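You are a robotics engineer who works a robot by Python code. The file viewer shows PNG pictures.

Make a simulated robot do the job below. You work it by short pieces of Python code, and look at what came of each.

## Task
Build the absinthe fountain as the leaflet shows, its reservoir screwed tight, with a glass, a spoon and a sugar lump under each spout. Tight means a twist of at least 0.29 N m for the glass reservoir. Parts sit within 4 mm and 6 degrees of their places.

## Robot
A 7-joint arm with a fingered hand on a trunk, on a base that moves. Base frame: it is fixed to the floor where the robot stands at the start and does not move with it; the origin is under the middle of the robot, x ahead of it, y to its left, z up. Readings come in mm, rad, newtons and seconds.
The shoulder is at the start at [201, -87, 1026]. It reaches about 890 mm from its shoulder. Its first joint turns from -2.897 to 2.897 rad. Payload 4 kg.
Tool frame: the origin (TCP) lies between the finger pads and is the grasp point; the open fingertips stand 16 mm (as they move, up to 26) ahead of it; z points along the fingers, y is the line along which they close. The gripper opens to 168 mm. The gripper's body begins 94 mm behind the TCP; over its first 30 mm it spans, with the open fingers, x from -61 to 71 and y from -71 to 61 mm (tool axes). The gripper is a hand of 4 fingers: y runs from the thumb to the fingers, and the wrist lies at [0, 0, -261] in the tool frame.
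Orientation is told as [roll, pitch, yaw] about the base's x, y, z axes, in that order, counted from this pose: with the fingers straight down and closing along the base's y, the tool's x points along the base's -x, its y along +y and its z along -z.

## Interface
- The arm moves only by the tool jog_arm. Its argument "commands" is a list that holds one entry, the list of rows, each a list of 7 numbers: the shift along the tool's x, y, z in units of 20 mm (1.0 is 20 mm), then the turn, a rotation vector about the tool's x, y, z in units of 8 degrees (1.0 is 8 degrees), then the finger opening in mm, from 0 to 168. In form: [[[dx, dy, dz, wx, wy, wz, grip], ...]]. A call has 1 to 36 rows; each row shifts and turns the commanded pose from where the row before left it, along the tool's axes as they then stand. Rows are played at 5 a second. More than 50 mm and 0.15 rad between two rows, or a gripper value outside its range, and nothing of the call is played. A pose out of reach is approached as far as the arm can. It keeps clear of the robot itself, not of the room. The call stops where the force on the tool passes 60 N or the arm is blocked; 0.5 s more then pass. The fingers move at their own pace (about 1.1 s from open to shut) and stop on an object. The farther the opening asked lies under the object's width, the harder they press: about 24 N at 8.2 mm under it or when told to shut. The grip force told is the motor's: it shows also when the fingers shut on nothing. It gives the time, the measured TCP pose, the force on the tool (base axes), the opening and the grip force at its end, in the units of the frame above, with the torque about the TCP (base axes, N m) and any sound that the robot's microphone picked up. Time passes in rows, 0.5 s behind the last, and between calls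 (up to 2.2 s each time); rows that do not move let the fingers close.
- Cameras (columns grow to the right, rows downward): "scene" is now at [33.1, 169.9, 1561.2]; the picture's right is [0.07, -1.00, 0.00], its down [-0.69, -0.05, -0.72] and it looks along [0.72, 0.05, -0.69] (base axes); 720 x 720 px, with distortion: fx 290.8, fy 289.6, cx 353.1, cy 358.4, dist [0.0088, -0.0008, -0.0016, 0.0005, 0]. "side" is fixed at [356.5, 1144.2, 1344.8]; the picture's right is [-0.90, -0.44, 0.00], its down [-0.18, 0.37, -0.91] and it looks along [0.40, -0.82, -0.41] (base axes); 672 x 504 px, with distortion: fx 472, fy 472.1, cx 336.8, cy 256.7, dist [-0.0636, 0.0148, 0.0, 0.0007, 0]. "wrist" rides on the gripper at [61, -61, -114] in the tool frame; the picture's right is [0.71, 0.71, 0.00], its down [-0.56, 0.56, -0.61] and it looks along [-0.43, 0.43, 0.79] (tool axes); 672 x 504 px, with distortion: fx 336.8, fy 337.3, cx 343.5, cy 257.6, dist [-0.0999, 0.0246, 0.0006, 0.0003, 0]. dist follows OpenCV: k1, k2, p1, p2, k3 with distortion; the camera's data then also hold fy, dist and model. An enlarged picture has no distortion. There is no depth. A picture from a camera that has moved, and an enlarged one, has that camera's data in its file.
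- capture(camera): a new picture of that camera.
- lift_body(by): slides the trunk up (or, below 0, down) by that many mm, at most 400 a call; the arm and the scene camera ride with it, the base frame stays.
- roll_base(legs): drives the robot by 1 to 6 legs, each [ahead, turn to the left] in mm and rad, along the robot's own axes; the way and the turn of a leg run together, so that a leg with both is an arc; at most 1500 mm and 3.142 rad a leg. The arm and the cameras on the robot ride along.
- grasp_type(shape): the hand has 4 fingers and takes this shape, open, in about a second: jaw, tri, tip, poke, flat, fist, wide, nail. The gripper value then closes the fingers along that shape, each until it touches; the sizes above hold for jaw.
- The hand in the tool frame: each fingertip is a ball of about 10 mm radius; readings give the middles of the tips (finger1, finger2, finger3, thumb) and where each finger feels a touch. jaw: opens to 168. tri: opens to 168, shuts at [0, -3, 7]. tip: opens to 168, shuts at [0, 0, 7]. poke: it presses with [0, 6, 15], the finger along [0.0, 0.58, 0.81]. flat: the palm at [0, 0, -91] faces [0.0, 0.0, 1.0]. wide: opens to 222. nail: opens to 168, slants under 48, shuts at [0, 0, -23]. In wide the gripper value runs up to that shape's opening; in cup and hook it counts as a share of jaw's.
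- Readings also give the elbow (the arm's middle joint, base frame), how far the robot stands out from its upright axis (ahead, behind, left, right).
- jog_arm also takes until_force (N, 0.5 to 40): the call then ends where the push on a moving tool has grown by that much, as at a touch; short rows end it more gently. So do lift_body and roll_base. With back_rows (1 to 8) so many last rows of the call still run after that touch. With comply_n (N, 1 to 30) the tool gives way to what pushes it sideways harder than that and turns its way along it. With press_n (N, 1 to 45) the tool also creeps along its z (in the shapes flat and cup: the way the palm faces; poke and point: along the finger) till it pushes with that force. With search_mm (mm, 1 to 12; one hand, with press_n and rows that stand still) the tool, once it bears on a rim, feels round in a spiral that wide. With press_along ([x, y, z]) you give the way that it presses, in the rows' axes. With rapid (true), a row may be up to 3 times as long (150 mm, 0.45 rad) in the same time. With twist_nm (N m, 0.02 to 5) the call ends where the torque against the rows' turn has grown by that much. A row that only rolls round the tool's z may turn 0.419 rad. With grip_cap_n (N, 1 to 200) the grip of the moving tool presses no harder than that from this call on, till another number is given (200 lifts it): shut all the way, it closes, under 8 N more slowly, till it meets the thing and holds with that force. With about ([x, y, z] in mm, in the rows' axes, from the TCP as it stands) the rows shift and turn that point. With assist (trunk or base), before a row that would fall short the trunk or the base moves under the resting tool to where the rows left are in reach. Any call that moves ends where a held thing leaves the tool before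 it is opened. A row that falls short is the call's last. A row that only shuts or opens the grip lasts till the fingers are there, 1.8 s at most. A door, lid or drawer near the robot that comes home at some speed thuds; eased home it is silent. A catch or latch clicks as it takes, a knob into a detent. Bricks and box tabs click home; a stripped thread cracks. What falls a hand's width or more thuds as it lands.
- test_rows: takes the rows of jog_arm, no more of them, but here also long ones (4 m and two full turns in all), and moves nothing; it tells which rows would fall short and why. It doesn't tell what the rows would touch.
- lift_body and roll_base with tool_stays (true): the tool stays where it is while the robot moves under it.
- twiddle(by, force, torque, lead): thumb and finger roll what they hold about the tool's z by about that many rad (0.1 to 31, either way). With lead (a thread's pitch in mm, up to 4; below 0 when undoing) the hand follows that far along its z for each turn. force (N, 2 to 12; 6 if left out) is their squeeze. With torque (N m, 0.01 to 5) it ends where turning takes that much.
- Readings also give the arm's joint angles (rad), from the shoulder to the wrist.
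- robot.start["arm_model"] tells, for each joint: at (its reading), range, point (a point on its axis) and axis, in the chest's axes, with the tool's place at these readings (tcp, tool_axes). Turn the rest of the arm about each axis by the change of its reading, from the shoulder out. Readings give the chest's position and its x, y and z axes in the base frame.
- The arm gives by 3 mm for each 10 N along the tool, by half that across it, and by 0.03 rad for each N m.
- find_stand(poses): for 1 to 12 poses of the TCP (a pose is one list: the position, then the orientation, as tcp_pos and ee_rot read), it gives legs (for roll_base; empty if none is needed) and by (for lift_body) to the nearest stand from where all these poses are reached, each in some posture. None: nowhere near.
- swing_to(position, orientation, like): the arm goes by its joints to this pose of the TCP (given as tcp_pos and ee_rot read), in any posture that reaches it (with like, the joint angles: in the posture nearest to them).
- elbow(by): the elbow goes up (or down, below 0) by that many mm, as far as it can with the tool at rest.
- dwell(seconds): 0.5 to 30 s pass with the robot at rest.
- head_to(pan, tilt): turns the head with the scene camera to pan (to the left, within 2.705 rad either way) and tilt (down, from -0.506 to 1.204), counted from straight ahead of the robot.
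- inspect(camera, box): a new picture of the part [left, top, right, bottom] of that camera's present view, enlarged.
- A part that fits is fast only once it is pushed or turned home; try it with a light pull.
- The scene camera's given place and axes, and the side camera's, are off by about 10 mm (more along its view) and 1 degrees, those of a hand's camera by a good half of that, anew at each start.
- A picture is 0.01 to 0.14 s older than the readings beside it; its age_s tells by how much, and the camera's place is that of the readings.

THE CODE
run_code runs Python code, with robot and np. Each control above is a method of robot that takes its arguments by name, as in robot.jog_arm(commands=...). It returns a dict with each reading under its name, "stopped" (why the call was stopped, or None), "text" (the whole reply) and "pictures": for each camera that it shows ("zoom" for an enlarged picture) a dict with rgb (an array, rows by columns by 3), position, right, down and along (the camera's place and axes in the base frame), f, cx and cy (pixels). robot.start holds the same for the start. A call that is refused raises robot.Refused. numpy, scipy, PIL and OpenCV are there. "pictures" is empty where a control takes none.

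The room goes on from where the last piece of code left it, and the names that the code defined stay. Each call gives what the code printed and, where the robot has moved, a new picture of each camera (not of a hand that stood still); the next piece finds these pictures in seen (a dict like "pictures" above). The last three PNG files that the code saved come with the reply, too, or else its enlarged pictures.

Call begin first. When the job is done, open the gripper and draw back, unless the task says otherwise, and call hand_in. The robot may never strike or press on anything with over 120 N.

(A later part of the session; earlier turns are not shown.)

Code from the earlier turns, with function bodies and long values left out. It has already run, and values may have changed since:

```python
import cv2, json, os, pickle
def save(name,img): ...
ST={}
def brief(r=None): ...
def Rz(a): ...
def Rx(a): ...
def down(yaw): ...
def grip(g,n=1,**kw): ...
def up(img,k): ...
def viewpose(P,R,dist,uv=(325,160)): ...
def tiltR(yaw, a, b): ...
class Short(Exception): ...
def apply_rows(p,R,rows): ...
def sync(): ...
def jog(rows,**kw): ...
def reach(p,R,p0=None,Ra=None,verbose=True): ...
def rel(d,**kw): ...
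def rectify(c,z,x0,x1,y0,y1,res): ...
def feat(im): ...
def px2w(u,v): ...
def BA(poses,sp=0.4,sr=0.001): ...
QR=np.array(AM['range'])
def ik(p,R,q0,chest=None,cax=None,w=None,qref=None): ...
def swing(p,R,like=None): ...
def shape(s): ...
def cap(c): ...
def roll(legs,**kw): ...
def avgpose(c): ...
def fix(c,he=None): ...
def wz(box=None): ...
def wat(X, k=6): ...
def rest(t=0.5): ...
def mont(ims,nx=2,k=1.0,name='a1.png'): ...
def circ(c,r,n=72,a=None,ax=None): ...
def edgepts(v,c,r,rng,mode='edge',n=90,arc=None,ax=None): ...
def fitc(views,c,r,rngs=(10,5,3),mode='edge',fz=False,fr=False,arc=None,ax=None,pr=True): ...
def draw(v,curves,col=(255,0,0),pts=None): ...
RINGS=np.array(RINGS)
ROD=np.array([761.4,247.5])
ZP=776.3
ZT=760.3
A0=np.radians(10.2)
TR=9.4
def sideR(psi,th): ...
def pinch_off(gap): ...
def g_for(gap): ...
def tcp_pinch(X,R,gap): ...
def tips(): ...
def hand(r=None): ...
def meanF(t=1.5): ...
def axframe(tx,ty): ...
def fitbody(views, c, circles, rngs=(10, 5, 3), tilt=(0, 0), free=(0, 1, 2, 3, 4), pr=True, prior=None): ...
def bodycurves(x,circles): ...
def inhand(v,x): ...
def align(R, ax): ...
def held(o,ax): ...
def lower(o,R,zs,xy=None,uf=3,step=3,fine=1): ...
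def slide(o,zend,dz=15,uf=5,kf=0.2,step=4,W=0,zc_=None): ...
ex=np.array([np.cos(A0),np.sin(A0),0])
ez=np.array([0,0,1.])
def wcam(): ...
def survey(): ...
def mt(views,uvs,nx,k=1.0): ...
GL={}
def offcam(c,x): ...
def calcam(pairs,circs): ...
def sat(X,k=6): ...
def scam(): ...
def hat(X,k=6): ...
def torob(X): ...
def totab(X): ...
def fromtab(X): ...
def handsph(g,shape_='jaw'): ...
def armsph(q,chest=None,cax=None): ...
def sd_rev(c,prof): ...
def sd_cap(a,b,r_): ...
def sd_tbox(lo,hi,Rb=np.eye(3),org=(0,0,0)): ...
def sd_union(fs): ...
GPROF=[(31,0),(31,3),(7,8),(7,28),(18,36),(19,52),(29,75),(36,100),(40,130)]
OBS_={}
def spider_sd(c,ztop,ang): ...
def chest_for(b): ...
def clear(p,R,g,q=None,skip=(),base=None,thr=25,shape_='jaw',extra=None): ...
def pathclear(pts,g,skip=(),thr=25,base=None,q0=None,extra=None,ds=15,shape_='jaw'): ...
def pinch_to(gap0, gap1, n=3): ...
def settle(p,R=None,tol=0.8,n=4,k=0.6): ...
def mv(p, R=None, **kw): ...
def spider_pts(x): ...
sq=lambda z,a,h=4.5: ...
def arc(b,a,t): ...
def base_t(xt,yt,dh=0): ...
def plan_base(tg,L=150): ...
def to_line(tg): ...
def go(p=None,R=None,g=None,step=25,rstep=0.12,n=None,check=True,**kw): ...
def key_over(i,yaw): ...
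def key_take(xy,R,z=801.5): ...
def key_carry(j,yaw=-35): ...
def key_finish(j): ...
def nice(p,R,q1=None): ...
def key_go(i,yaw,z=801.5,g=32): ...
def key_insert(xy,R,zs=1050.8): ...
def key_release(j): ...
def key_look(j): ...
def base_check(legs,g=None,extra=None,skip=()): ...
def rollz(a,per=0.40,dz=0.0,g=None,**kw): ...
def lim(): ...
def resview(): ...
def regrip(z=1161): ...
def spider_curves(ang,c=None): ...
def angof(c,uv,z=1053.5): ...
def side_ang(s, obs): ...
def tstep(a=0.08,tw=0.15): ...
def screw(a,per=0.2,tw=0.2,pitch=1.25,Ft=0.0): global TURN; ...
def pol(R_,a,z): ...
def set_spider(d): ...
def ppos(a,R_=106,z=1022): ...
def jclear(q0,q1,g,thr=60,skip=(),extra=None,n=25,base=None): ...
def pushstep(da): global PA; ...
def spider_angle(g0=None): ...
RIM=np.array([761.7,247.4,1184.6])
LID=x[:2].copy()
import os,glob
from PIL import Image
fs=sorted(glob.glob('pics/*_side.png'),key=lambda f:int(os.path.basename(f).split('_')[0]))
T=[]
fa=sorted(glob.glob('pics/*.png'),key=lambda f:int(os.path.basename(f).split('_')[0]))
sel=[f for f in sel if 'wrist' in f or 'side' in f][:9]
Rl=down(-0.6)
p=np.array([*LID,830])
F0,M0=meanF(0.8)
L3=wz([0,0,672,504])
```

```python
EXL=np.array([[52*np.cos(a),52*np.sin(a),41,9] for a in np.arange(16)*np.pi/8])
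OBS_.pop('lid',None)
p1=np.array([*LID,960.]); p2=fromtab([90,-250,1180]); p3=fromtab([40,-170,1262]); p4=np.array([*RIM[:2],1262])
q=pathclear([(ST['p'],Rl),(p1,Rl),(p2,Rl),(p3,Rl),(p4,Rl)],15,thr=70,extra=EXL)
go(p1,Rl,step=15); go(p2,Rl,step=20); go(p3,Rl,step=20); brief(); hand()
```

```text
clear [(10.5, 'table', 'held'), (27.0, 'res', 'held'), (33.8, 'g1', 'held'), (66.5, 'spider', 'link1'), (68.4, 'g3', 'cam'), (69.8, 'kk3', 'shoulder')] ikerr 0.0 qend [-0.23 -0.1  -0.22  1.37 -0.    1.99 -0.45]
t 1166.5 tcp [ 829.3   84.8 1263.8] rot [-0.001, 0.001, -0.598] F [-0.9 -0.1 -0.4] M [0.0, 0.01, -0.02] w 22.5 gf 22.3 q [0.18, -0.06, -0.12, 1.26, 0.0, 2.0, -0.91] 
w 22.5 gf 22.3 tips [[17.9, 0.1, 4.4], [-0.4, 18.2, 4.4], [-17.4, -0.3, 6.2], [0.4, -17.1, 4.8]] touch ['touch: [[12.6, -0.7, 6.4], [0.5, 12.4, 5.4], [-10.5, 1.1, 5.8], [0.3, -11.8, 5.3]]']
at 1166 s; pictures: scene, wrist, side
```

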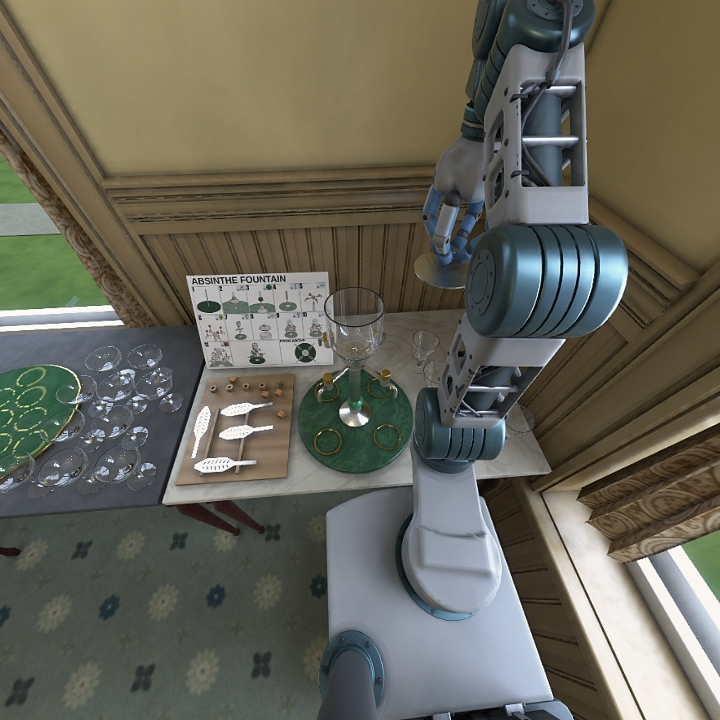

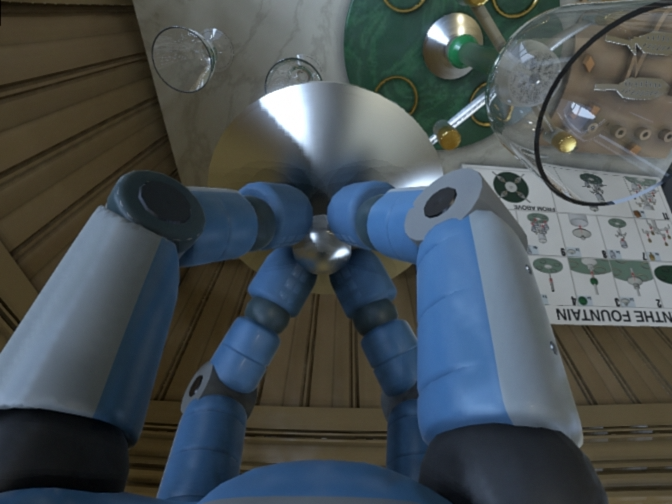

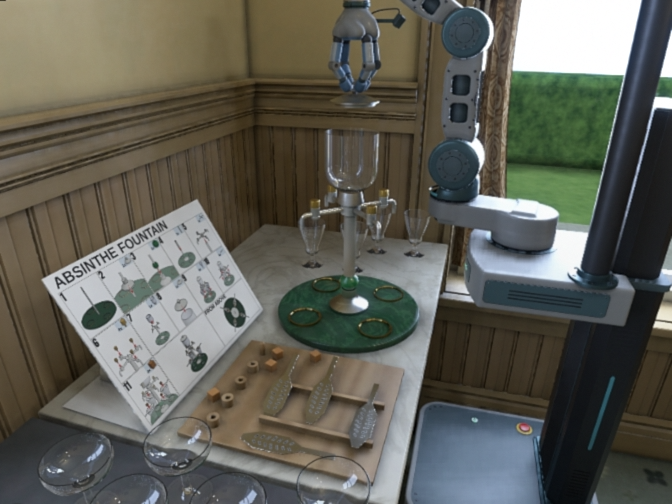

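```python
go(p4,Rl,step=15); mv([*RIM[:2],1250],step=5); settle([*RIM[:2],1250],Rl,tol=0.8,n=3); brief()
w=wz([100,30,572,384]); s=sat([*ROD,1200],6); h=hat([*ROD,1200],6)
c0=ST['p']+[0,0,-36.6]
xl=fitbody([w,h],c0,[(0,57.5,None,'edge')],(10,5,3))
print('lid-tcp',xl[:3]-ST['p'])
xr=fitc([h],RIM,54.66,(12,6,3),'dark',fz=True,fr=True)
mont([draw(v,bodycurves(xl,[(0,57.5)])+[circ(RIM,54.7)]) for v in (w,s)]+[draw(h,bodycurves(xl,[(0,57.5)])+[circ(RIM,54.7)])[100:604,24:],s],2,1,'m.png')
```

```text
settled [ 0.3 -0.2  0.6] [0.001, 0.0, -0.002]
t 1171.6 tcp [ 761.4  247.6 1249.4] rot [-0.001, -0.001, -0.598] F [ 0.4 -0.8 -1.6] M [0.01, -0.01, 0.0] w 22.3 gf 21.5 q [-0.22, -0.12, -0.24, 1.44, 0.0, 1.95, -0.44] 
body [ 760.61  247.81 1214.32] tilt deg [0.18 0.08] med px 0.77 109
lid-tcp [ -0.79   0.21 -35.08]
fit [ 764.73  248.1  1184.6    54.66] med px 0.77 52
at 1172 s; pictures: scene, wrist, side, m.png
```

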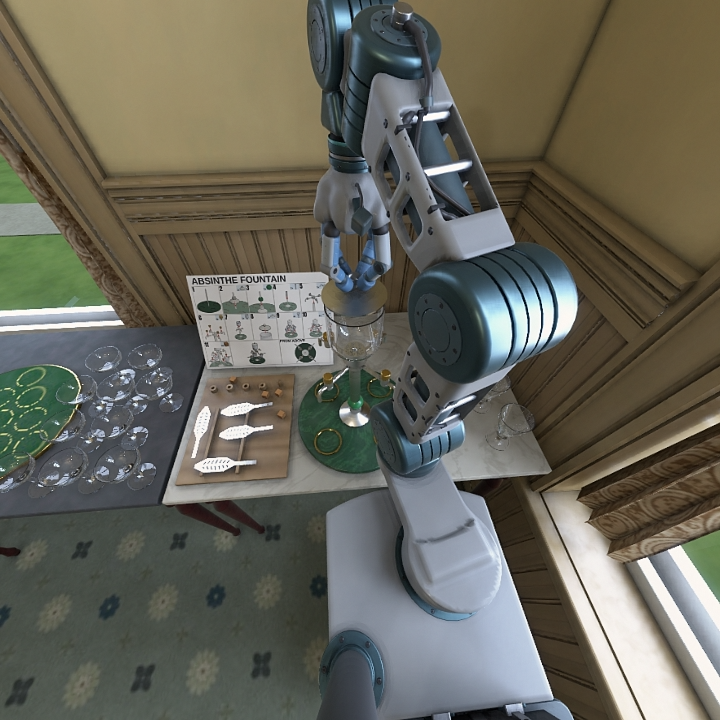

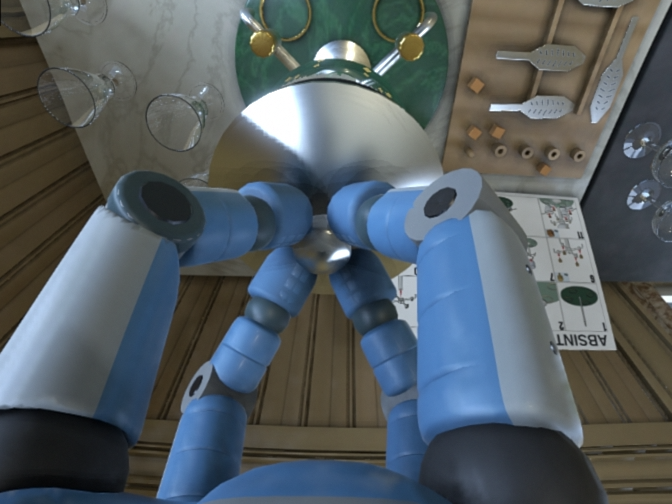

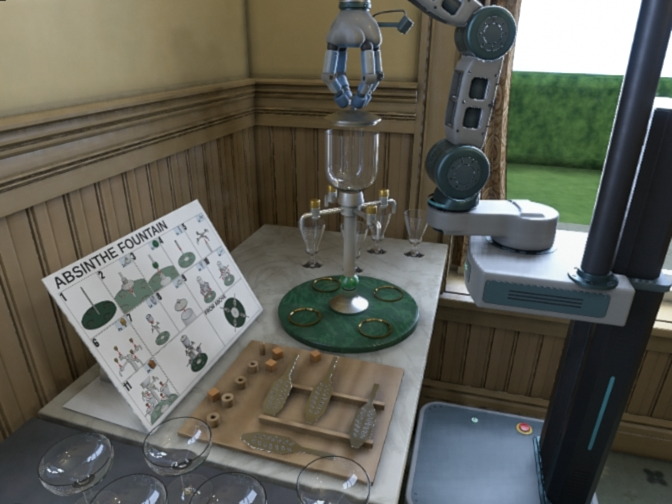

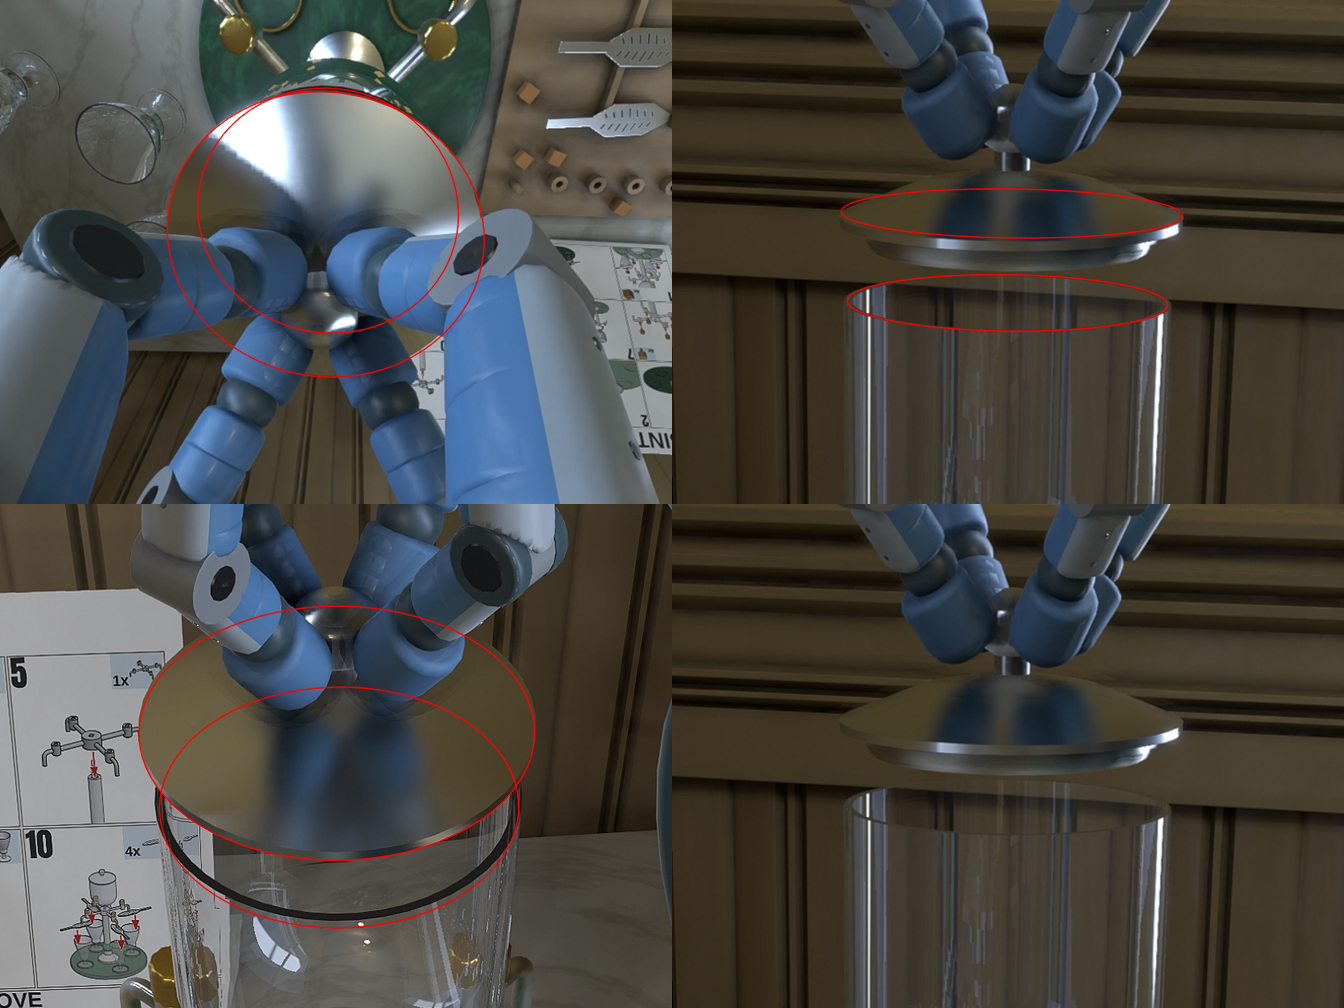

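```python
o=ST['R'].T@np.array([-0.5,0.1,-35.1])
ok=lower(o,Rl,[1201,1196,1191,1188,1186.5,1185],xy=RIM[:2],uf=2.5,step=2)
print(meanF(0.8)); brief()
mont([sat([*ROD,1200],6),hat([*ROD,1200],6)['rgb'][100:604,24:]],2,1,'m.png')
```

```text
z 1201 part [ 758.7  247.  1201.9] F [-0.4, 0.6, -0.4] M [0.0, 0.01, -0.03] gf 21.5
z 1196 part [ 763.   245.5 1196.4] F [-0.4, 0.1, -1.9] M [0.03, 0.0, -0.03] gf 21.3
STOPPED stopped in row 3: the force on the tool changed by as much as was asked; the commanded pose now lies on the row's line, as far along as the tool got
z 1191 part [ 762.3  245.2 1195. ] F [0.0, 0.0, -1.4] M [-0.01, 0.03, -0.01] gf 21.5
(array([ 0.5,  0.2, -0.8]), array([ 0.02, -0.01,  0.  ]))
t 1176.7 tcp [ 763.   246.9 1232. ] rot [-0.001, -0.001, -0.598] F [ 0.5  0.2 -0.8] M [0.02, -0.01, 0.0] w 22.3 gf 21.8 q [-0.21, -0.13, -0.27, 1.53, 0.0, 1.88, -0.45]
at 1177 s; pictures: scene, wrist, side, m.png
```

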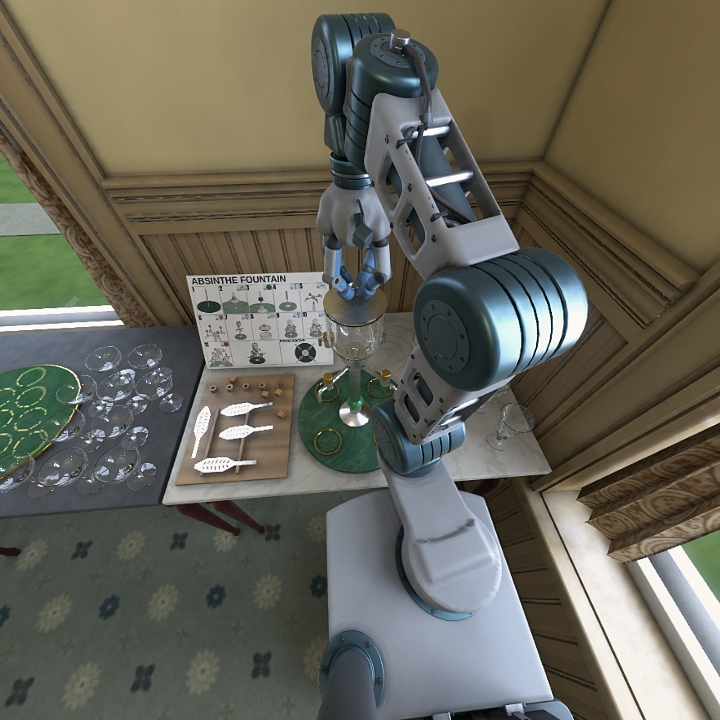

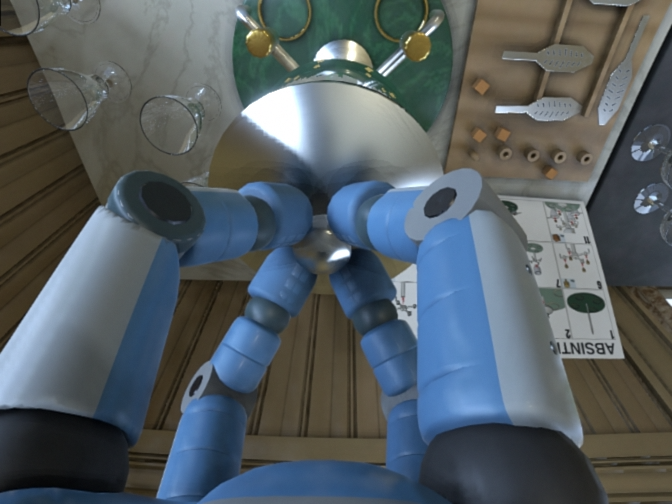

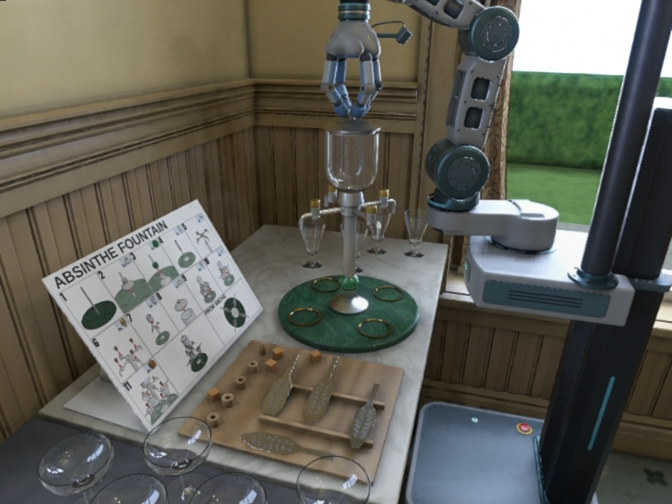

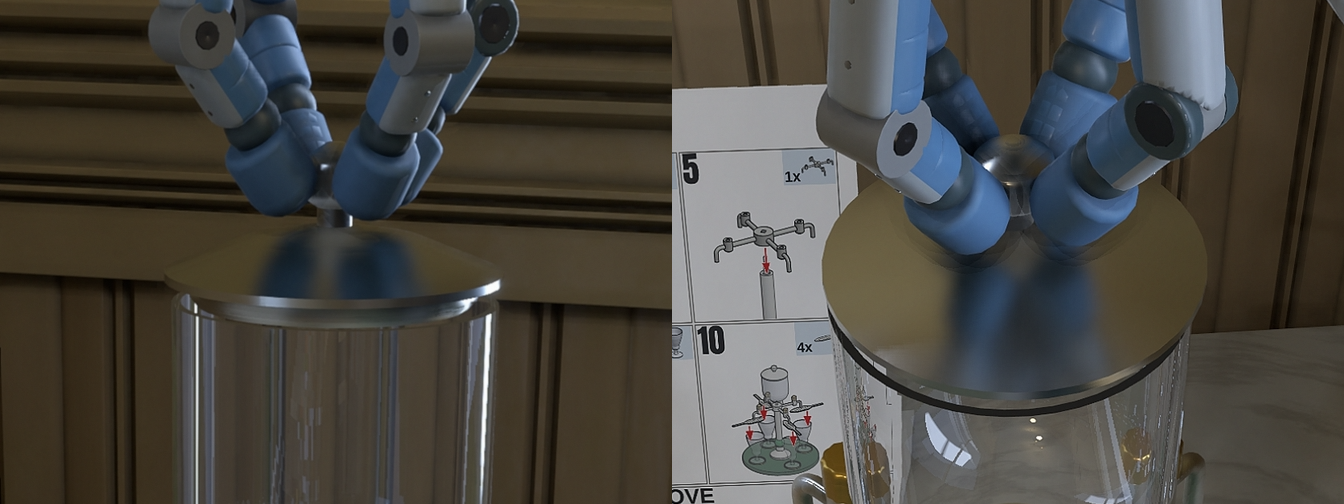

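```python
ok=lower(o,Rl,[1193,1190,1188,1186.5,1185.5],xy=RIM[:2],uf=4,step=1.5)
print(meanF(0.8)); brief()
mont([sat([*ROD,1200],6),hat([*ROD,1200],6)['rgb'][100:604,24:]],2,1,'m.png')
```

```text
z 1193 part [ 763.93  245.89 1194.  ] F [-1.0, 1.3, 0.8] M [0.03, -0.03, 0.01] gf 22.0
z 1190 part [ 760.96  247.07 1188.6 ] F [0.4, -0.6, -1.0] M [0.01, 0.04, -0.01] gf 21.2
STOPPED stopped in row 1: the force on the tool changed by as much as was asked; the commanded pose now lies on the row's line, as far along as the tool got
z 1188 part [ 760.96  246.37 1189.7 ] F [0.1, -0.1, -0.9] M [0.04, -0.02, -0.03] gf 21.8
(array([-0.2,  0.6, -1.9]), array([-0.02,  0.  ,  0.01]))
t 1180.8 tcp [ 761.1  245.9 1226. ] rot [0.001, 0.001, -0.598] F [-0.2  0.6 -1.9] M [-0.02, 0.0, 0.01] w 22.3 gf 21.2 q [-0.21, -0.13, -0.29, 1.57, 0.0, 1.86, -0.44]
at 1181 s; pictures: scene, wrist, side, m.png
```

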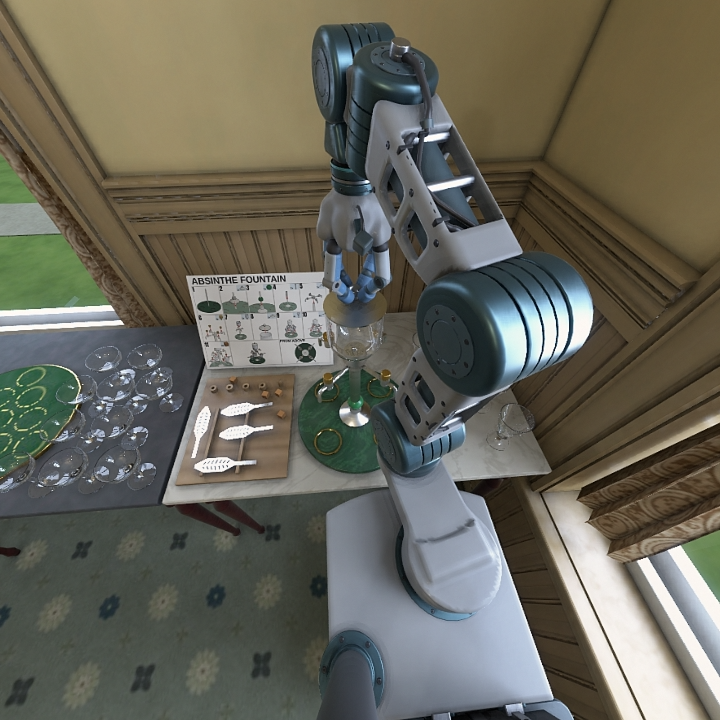

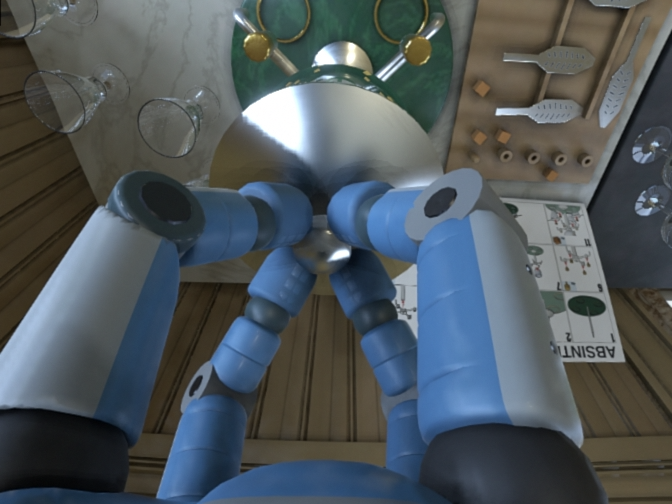

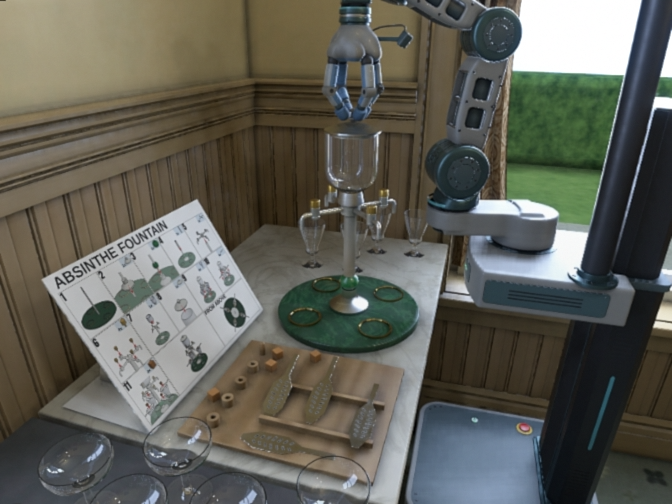

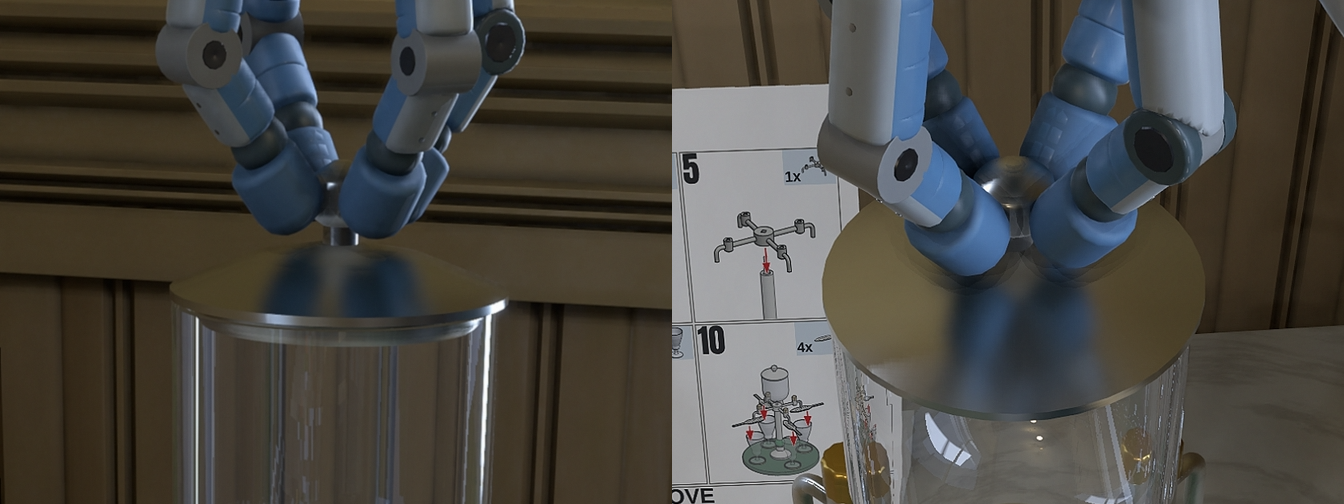

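```python
for i in range(4):
    rel([0.3 if i<2 else 0,0.3 if i<2 else 0,-1.0],step=1,check=False); F,M=meanF(0.6); print(ST['p'],F)
    if F[2]>-0.3: break
grip(30,2); grip(56,2); rel([0,0,45],step=10,check=False); brief()
w=wat([*ROD,1190],1.6); s=sat([*ROD,1190],6); h=hat([*ROD,1190],6)
xl=fitbody([w],[*RIM[:2],1187.6],[(0,57.5,None,'edge')],(10,5,3),free=(0,1,2))
OBS_['res']=sd_rev([*ROD,1035],[(28,0),(25,28),(50,45),(56,60),(56,148),(58,150),(58,153),(13,168),(13,197)])
mont([draw(w,bodycurves(xl,[(0,57.5)])),s],2,1,'m.png')
```

```text
[ 761.5  246.9 1223.3] [0.3 0.1 0. ]
t 1186.3 tcp [ 760.8  245.3 1267.9] rot [0.004, -0.001, -0.607] F [ 0.4 -0.7  0.2] M [0.01, 0.03, 0.0] w 56.0 gf 0.2 q [0.09, -0.63, -0.14, 1.27, -0.0, 2.01, -0.23] 
body [ 760.99  246.25 1188.61] tilt deg [0. 0.] med px 0.25 55
at 1186 s; pictures: scene, wrist, side, m.png
```

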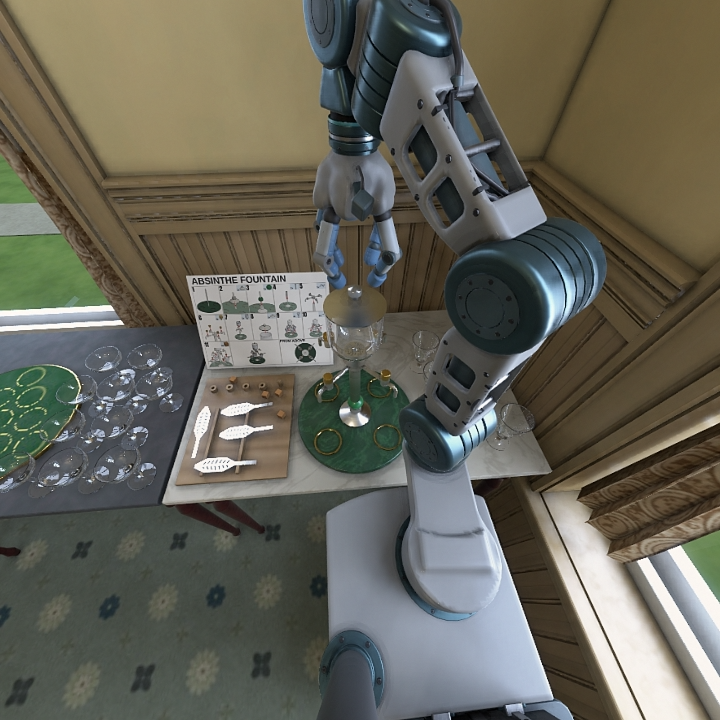

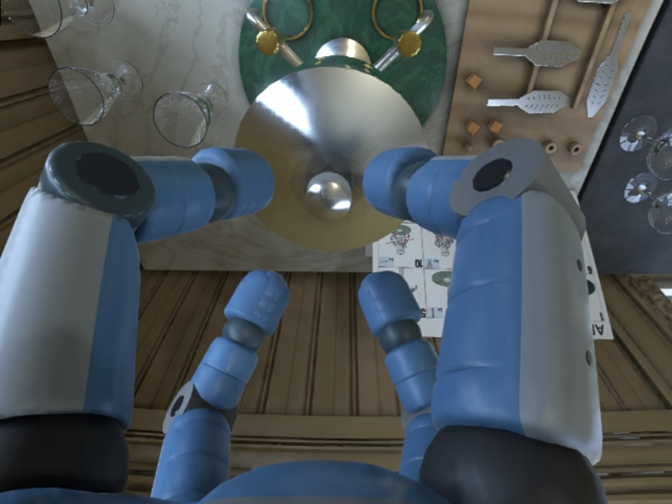

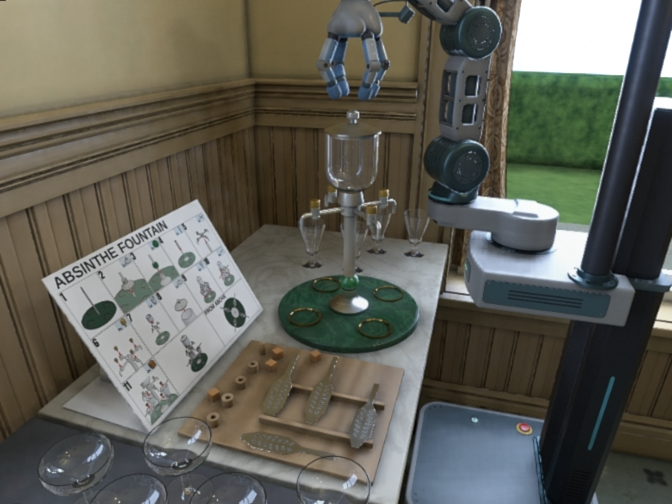

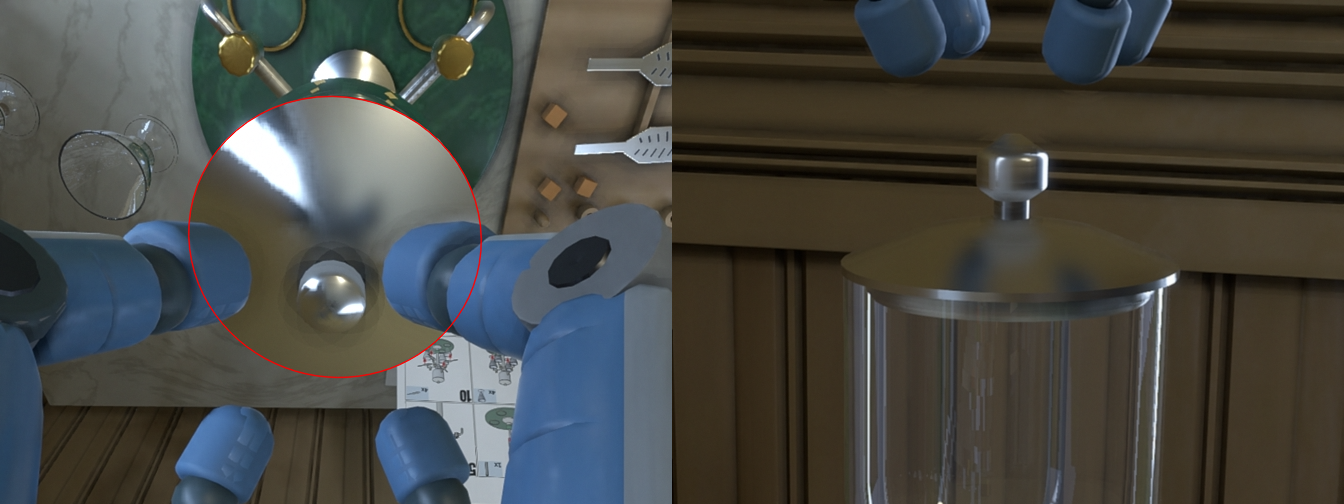

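```python
print(QR.T); print(TR)
for k,v in GL.items(): print(k,totab(v[:3]))
def nice_b(p,R,b,q7=-1.5):
    w=np.array(p)-R[:,2]*261; j1=b[:2]+60*np.array([np.cos(b[2]),np.sin(b[2])])
    az=np.arctan2(*(w[:2]-j1)[::-1])-b[2]
    q0=np.array([-az,0,0.4,1.4,0,0.6,q7])
    return ik(np.array(p,float),R,q0,*chest_for(b),w=[3,3,0,0,10,0,0])
def gpose(c,zb,psi,th=65,gap=72,h=100):
    R=sideR(A0+np.radians(psi),np.radians(th)); return tcp_pinch([c[0],c[1],zb+h],R,gap),R
for b in [(-430,-114),(-540,-114),(-640,-114)]:
    B=base_t(*b); print('--',b)
    for nm,c,zb,psi,gap,skip in [('g2',GL['g2'],ZT,0,100,('g2',)),('g2',GL['g2'],ZT,20,100,('g2',)),('g2',GL['g2'],ZT,35,100,('g2',)),('BR',RINGS[1],ZP,50,100,('g2',)),('BR',RINGS[1],ZP,65,100,('g2',)),('BR',RINGS[1],ZP,80,100,('g2',))]:
        p,R=gpose(c,zb,psi,gap=gap); q,e=nice_b(p,R,B)
        print(nm,psi,round(e,1),np.round(q,2),clear(p,R,g_for(gap),q,skip=skip,base=B,thr=45))
```

```text
[[-2.86 -2.36 -1.47  0.03 -1.47 -2.01 -3.  ]
 [ 2.86  2.36  2.06  2.57  1.47  2.01  3.  ]]
9.4
g1 [ 168.79 -227.12  889.76]
g2 [  47.98 -232.53  890.55]
g3 [   9.95 -377.04  890.53]
g4 [-103.57 -388.69  890.28]
-- (-430, -114)
g2 0 0.1 [ 2.08 -2.23  0.64  2.28  0.22 -0.9  -0.55] [(35.6, 'g3', 'k3')]
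g2 20 0.1 [ 2.01 -1.67  0.73  2.24 -0.82 -0.67 -1.71] [(25.0, 'g3', 'k3')]
g2 35 0.0 [ 1.85 -1.35  0.79  2.17 -1.03 -0.33 -1.99] [(19.8, 'g4', 'cam'), (23.1, 'g3', 'k3')]
BR 50 0.1 [ 1.51 -1.42  0.72  2.17 -0.95 -0.4  -1.84] [(4.2, 'spider', 'k1'), (23.6, 'kk0', 'k1'), (31.3, 'res', 'k1'), (31.6, 'rod', 't0')]
BR 65 0.0 [ 0.32  0.49  0.68  2.49 -1.1   0.32 -2.55] [(9.0, 'spider', 'k1'), (24.8, 'rod', 'f1'), (25.5, 'kk0', 'k1'), (34.6, 'res', 'k1')]
BR 80 0.0 [ 0.41  0.25  0.75  2.24 -1.16  0.5  -2.42] [(13.7, 'rod', 't1'), (13.7, 'spider', 'k1'), (28.3, 'kk0', 'k1'), (37.8, 'res', 'f1')]
-- (-540, -114)
g2 0 0.3 [ 0.92 -1.13  0.59  2.57  0.43 -1.1  -0.3 ] [(35.6, 'g3', 'k3')]
g2 20 0.0 [ 1.61 -1.39  0.76  2.06 -0.65 -0.63 -1.47] [(25.0, 'g3', 'k3')]
g2 35 0.0 [ 1.6  -1.22  0.87  1.87 -0.91 -0.3  -1.72] [(19.8, 'g4', 'cam'), (23.1, 'g3', 'k3')]
BR 50 0.0 [ 1.26 -1.17  0.83  1.84 -0.88 -0.27 -1.65] [(4.2, 'spider', 'k1'), (23.6, 'kk0', 'k1'), (31.3, 'res', 'k1'), (31.6, 'rod', 't0')]
BR 65 0.0 [ 0.98 -0.74  0.9   1.77 -1.1   0.04 -1.85] [(9.0, 'spider', 'k1'), (24.8, 'rod', 'f1'), (25.5, 'kk0', 'k1'), (34.6, 'res', 'k1')]
BR 80 0.1 [ 0.68 -0.31  1.    1.57 -1.29  0.39 -1.89] [(13.7, 'rod', 't1'), (13.7, 'spider', 'k1'), (28.3, 'kk0', 'k1'), (37.8, 'res', 'f1')]
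-- (-640, -114)
g2 0 0.0 [ 0.69 -0.61  0.64  2.28 -0.11 -0.91 -0.91] [(35.6, 'g3', 'k3')]
g2 20 0.0 [ 1.32 -1.13  0.85  1.8  -0.56 -0.51 -1.33] [(25.0, 'g3', 'k3')]
g2 35 0.0 [ 1.38 -1.06  1.    1.52 -0.84 -0.19 -1.51] [(19.8, 'g4', 'cam'), (23.1, 'g3', 'k3')]
BR 50 0.0 [ 1.08 -0.98  1.01  1.42 -0.85 -0.11 -1.47] [(4.2, 'spider', 'k1'), (23.6, 'kk0', 'k1'), (31.3, 'res', 'k1'), (31.6, 'rod', 't0')]
BR 65 0.0 [ 0.85 -0.62  1.15  1.17 -1.13  0.19 -1.53] [(9.0, 'spider', 'k1'), (24.8, 'rod', 'f1'), (25.5, 'kk0', 'k1'), (34.6, 'res', 'k1')]
BR 80 9.3 [ 0.52 -0.16  1.38  0.71 -1.47  0.46 -1.38] [(13.7, 'rod', 't1'), (13.7, 'spider', 'k1'), (28.3, 'kk0', 'k1'), (37.8, 'res', 'f1')]
at 1186 s; pictures: none, as the robot has not moved
```

```python
gd=lambda h: 2*np.interp(h,[p[1] for p in GPROF],[p[0] for p in GPROF])
for th in (65,72,78):
  for h in (82,90,100):
    out=[]
    for psi in (60,75,90,110,135):
        m={}
        for gap,dz in ((gd(h)+14,0),(gd(h)-4,10)):
            p,R=gpose(RINGS[1],ZP+dz,psi,th,gap,h)
            for d,k,n in clear(p,R,g_for(gap),None,skip=('g2','g1'),thr=60): m[k]=min(m.get(k,99),d)
        k=min(m,key=m.get); out.append((psi,m[k],k))
    p,R=gpose(GL['g2'],ZT,0,th,gd(h)+26,h); a=clear(p,R,g_for(gd(h)+26),None,skip=('g2',),thr=60)
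    p,R=gpose(GL['g2'],ZT,0,th,gd(h)-4,h); b=clear(p,R,g_for(gd(h)-4),None,thr=60)
    print(th,h,out,'| pick',a[:2],[x for x in b if x[1]=='table'])
```

```text
65 82 [(60, 30.9, 'spider'), (75, 30.5, 'rod'), (90, 28.9, 'rod'), (110, 38.7, 'spider'), (135, 38.8, 'spider')] | pick [(39.0, 'g3', 'k3'), (52.7, 'plate', 't0')] [(57.4, 'table', 'cam')]
65 90 [(60, 22.0, 'spider'), (75, 25.3, 'spider'), (90, 26.1, 'rod'), (110, 34.9, 'spider'), (135, 34.9, 'spider')] | pick [(37.4, 'g3', 'k3')] []
65 100 [(60, 12.1, 'spider'), (75, 16.3, 'spider'), (90, 22.1, 'spider'), (110, 31.2, 'spider'), (135, 33.0, 'spider')] | pick [(35.7, 'g3', 'k3')] []
72 82 [(60, 35.5, 'spider'), (75, 34.9, 'rod'), (90, 37.6, 'rod'), (110, 43.4, 'spider'), (135, 43.4, 'spider')] | pick [(40.0, 'g3', 'k3'), (52.7, 'plate', 't0')] [(39.8, 'table', 'cam')]
72 90 [(60, 27.0, 'spider'), (75, 31.9, 'spider'), (90, 35.3, 'rod'), (110, 39.3, 'spider'), (135, 39.3, 'spider')] | pick [(38.4, 'g3', 'k3')] [(49.9, 'table', 'cam')]
72 100 [(60, 18.0, 'spider'), (75, 22.3, 'spider'), (90, 26.4, 'spider'), (110, 33.9, 'spider'), (135, 35.0, 'spider')] | pick [(36.7, 'g3', 'k3')] []
78 82 [(60, 36.9, 'g3'), (75, 19.1, 'g3'), (90, 30.4, 'g3'), (110, 46.3, 'spider'), (135, 46.3, 'spider')] | pick [(39.6, 'table', 'cam'), (40.9, 'g3', 'k3')] [(24.9, 'table', 'cam')]
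78 90 [(60, 32.6, 'spider'), (75, 29.2, 'g3'), (90, 39.2, 'spider'), (110, 40.0, 'spider'), (135, 39.9, 'spider')] | pick [(39.3, 'g3', 'k3'), (49.8, 'table', 'cam')] [(35.1, 'table', 'cam')]
78 100 [(60, 21.1, 'spider'), (75, 24.3, 'spider'), (90, 28.0, 'spider'), (110, 34.6, 'spider'), (135, 34.7, 'spider')] | pick [(37.5, 'g3', 'k3')] [(47.9, 'table', 'cam')]
at 1186 s; pictures: none, as the robot has not moved
```

```python
TH=70; GH=88; GD=gd(GH); print(GD)
sync(); pa=fromtab([60,-220,1262]); pathclear([(ST['p'],ST['R']),(pa,down(-0.6))],56,thr=60)
go(pa,down(-0.6),step=20); go(fromtab([120,-230,1120]),down(-0.6),step=25)
if base_check([[-200,0]]): roll([[-200,0]])
brief(); B=np.array(ST['robot x, y, heading']); print(totab([*B[:2],0]))
pg,Rg=gpose(GL['g2'],ZT,3,TH,96,GH); hd=Rz(A0+np.radians(3))@ex
pre=pg-hd*40+ez*130
q,e=nice_b(pre,Rg,B); print(q,e); jclear(ST['joint angles'],q,g_for(96),thr=90)
pathclear([(pre,Rg),(pg-hd*40+ez*0,Rg),(pg,Rg)],g_for(96),q0=q,thr=60)
```

```text
65.28
clear [(17.9, 'res', 't0')] ikerr 0.4 qend [ 0.58 -0.51  0.05  1.09 -0.    2.01 -0.84]
base ymin -386 xmin -893 leg 37 [] end [-629.9  -116.37] 0.011
base [157.4, 17.5, 0.191]
t 1193.0 tcp [ 720.4    5.7 1122.6] rot [-0.002, -0.003, -0.596] F [-0.4 -0.3 -0.4] M [-0.04, -0.01, -0.04] w 56.0 gf 0.1 q [0.4, -0.26, 0.07, 1.57, 0.04, 1.5, -0.97] 
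[-635.18 -119.41    0.  ]
[ 0.89 -0.79  0.17  2.48 -0.17 -0.73 -0.95] 0.01926254288597238
jclear [(63.8, 'g2', 't0', np.float64(0.75)), (74.5, 'g3', 't3', np.float64(0.75)), (87.2, 'spider', 't1', np.float64(0.67))]
clear [(12.6, 'g2', 'f0'), (27.5, 'g3', 'f3'), (56.8, 'g4', 'k3'), (57.7, 'plate', 't0')] ikerr 0.0 qend [ 0.88 -0.81  0.77  2.24 -0.21 -1.07 -1.01]
at 1193 s; pictures: scene, wrist, side
```

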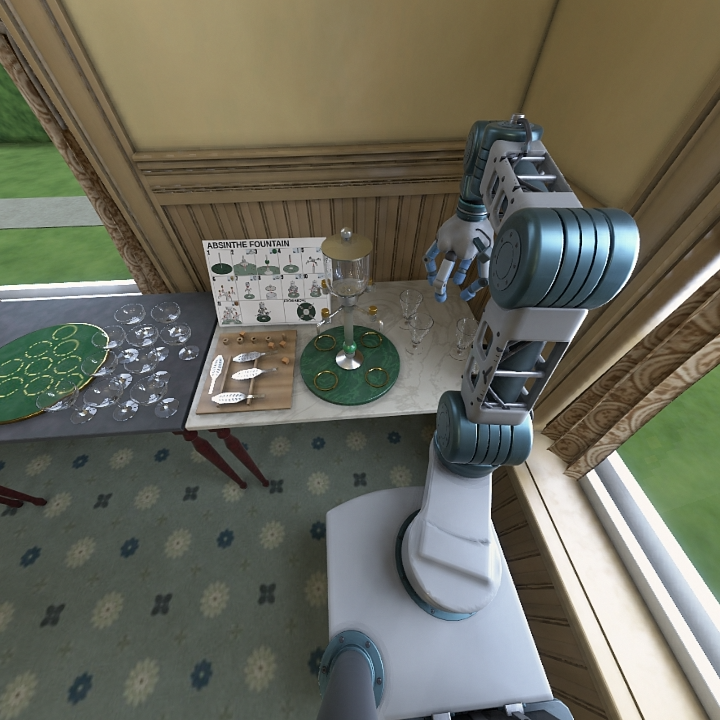

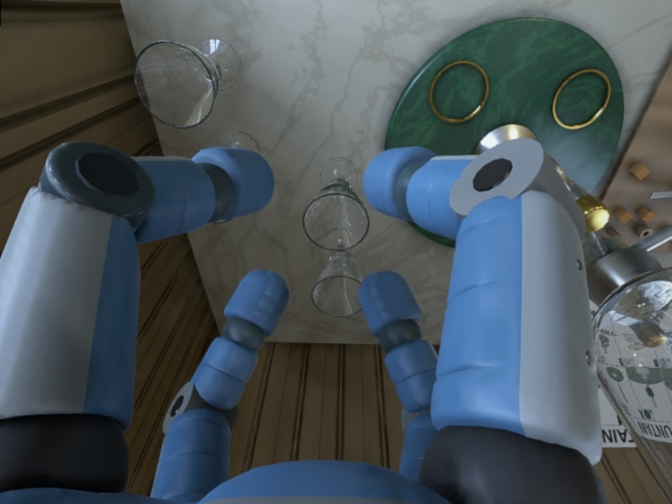

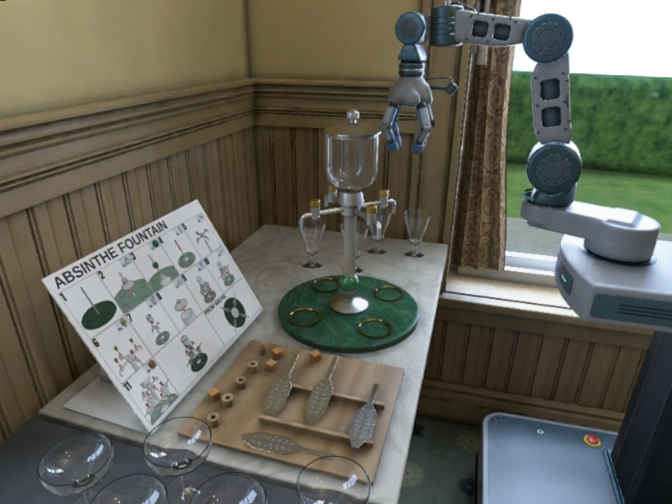

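```python
GV=[wat(GL['g2'][:3]-[0,0,40],2.5)]
hi=pre+ez*70; q,e=nice_b(hi,Rg,B); print(q,e)
if jclear(ST['joint angles'],q,g_for(96),thr=90)>60:
    swing(hi,Rg,q); grip(g_for(96),2); brief()
    go(pre,Rg,step=15); settle(pre,Rg,tol=1.5,n=2); brief()
    GV+= [hat(GL['g2'][:3]-[0,0,50],6), sat(GL['g2'][:3]-[0,0,50],6)]
    x=fitc(GV[:1],GL['g2'][:3],38.8,(10,5,3),'dark',fz=True,fr=True)
    mont([draw(GV[0],[circ(x[:3],x[3]),circ([*x[:2],ZT+2],31)]),draw(GV[2],[circ(x[:3],x[3]),circ([*x[:2],ZT+2],31)])],2,1,'m.png')
```

```text
[ 0.82 -0.68 -0.09  2.46 -0.18 -0.43 -0.92] 0.01563897976107804
jclear []
t 1197.7 tcp [ 826.5   13.5 1107.8] rot [1.092, -0.726, -1.009] F [ 0.5  0.1 -1. ] M [0.0, 0.0, -0.04] w 142.3 gf 0.1 q [0.83, -0.7, -0.1, 2.44, -0.17, -0.42, -0.91] 
settled [-0.2  -0.47 -0.87] [0.001, -0.003, 0.0]
t 1200.5 tcp [ 826.    14.7 1035.5] rot [1.092, -0.726, -1.009] F [-1.3  0.4  0.5] M [0.01, -0.01, 0.01] w 142.3 gf 0.2 q [0.94, -0.89, 0.19, 2.45, -0.12, -0.71, -0.9] 
fit [848.8   27.21 890.55  38.8 ] med px 0.25 90
at 1201 s; pictures: scene, wrist, side, m.png
```

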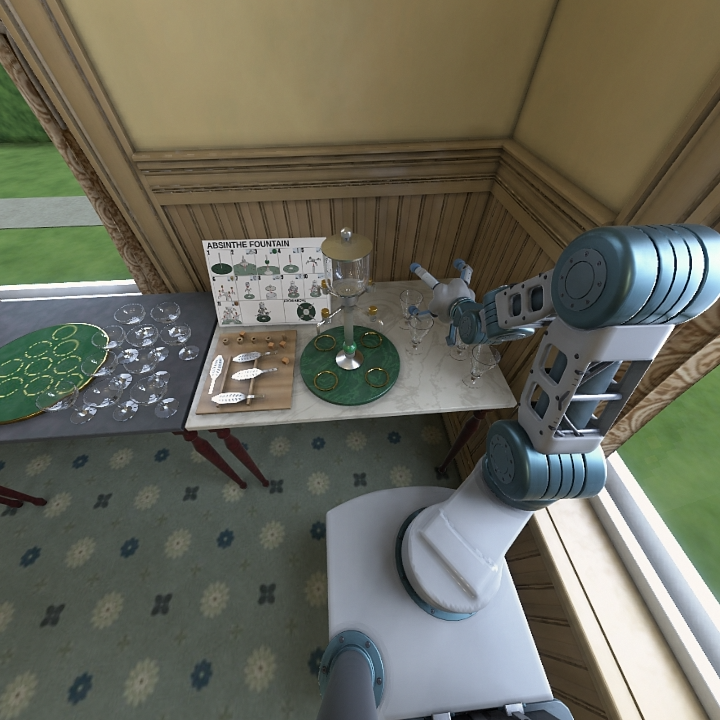

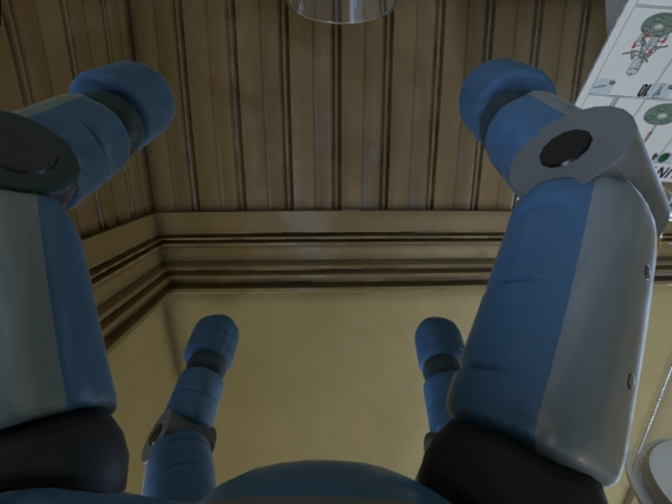

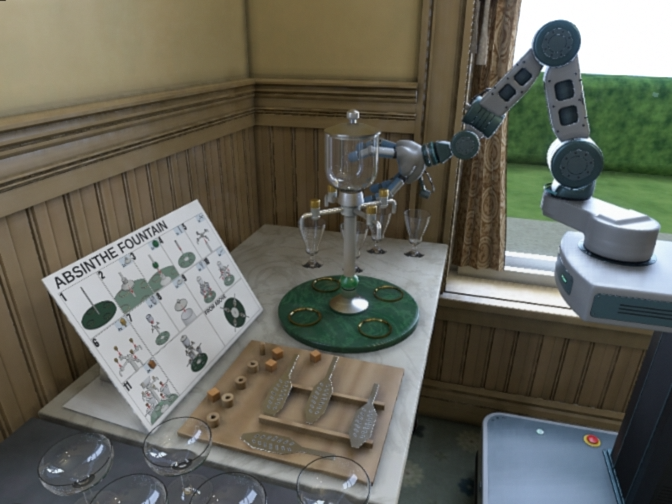

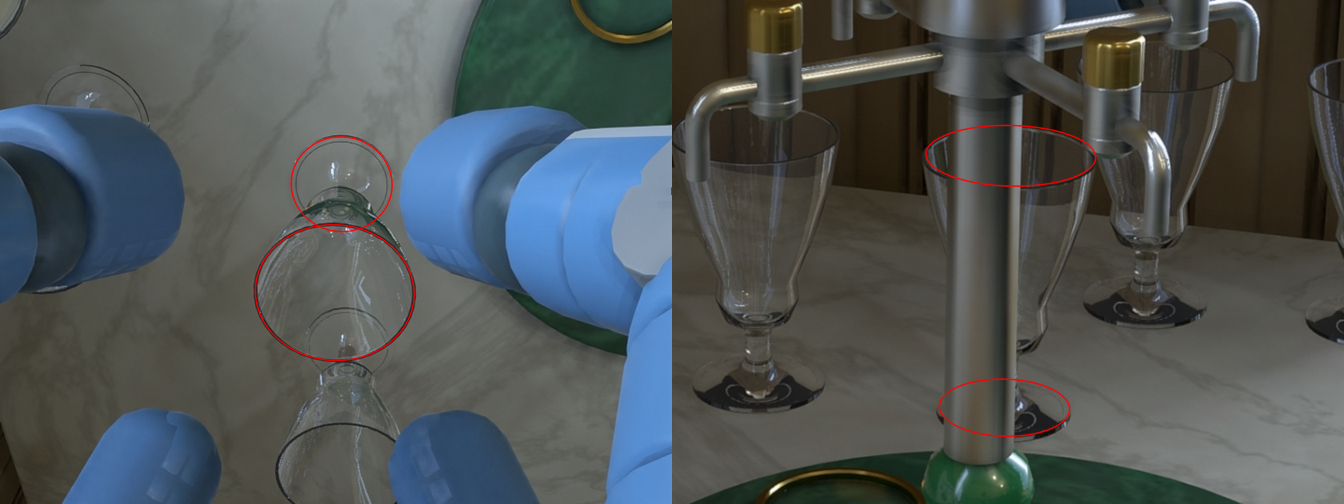

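```python
c=np.array([849.3,27.2]); pg,Rg=gpose(c,ZT,3,TH,96,GH)
go(pg-hd*40+ez*60,Rg,step=12); r=go(pg-hd*40,Rg,step=6,until_force=5); brief()
r=mv(pg,Rg,step=5,until_force=5); settle(pg,Rg,tol=1.0,n=3); brief(); hand()
w=wz([0,0,672,504])
def gcurves(c,zb,tilt=(0,0)):
    A=axframe(*tilt); return [circ(np.array([c[0],c[1],zb])+A[:,2]*h,r,ax=A) for r,h in [(31,1),(39.5,130),(GD/2,GH),(18,36)]]
mont([draw(w,gcurves(c,ZT)),hat([*c,850],6)['rgb'][100:604,24:]],2,1,'m.png')
```

```text
t 1204.9 tcp [825.6  14.6 908.3] rot [1.094, -0.727, -1.009] F [ 0.  -0.9 -0.3] M [0.0, 0.01, 0.02] w 142.3 gf 0.0 q [1.02, -0.96, 0.74, 2.32, -0.21, -1.13, -1.01] 
settled [ 0.81 -0.22  0.23] [0.001, -0.003, 0.0]
t 1209.0 tcp [861.2  30.4 904.4] rot [1.092, -0.726, -1.009] F [-0.5  0.8 -0.5] M [-0.01, 0.02, 0.01] w 142.3 gf 0.1 q [0.91, -0.87, 0.77, 2.23, -0.16, -1.07, -0.95] 
w 142.3 gf 0.1 tips [[81.1, -0.6, 6.7], [-0.5, 81.1, 7.0], [-80.8, 0.0, 7.0], [0.1, -81.5, 6.1]] touch []
at 1209 s; pictures: scene, wrist, side, m.png
```

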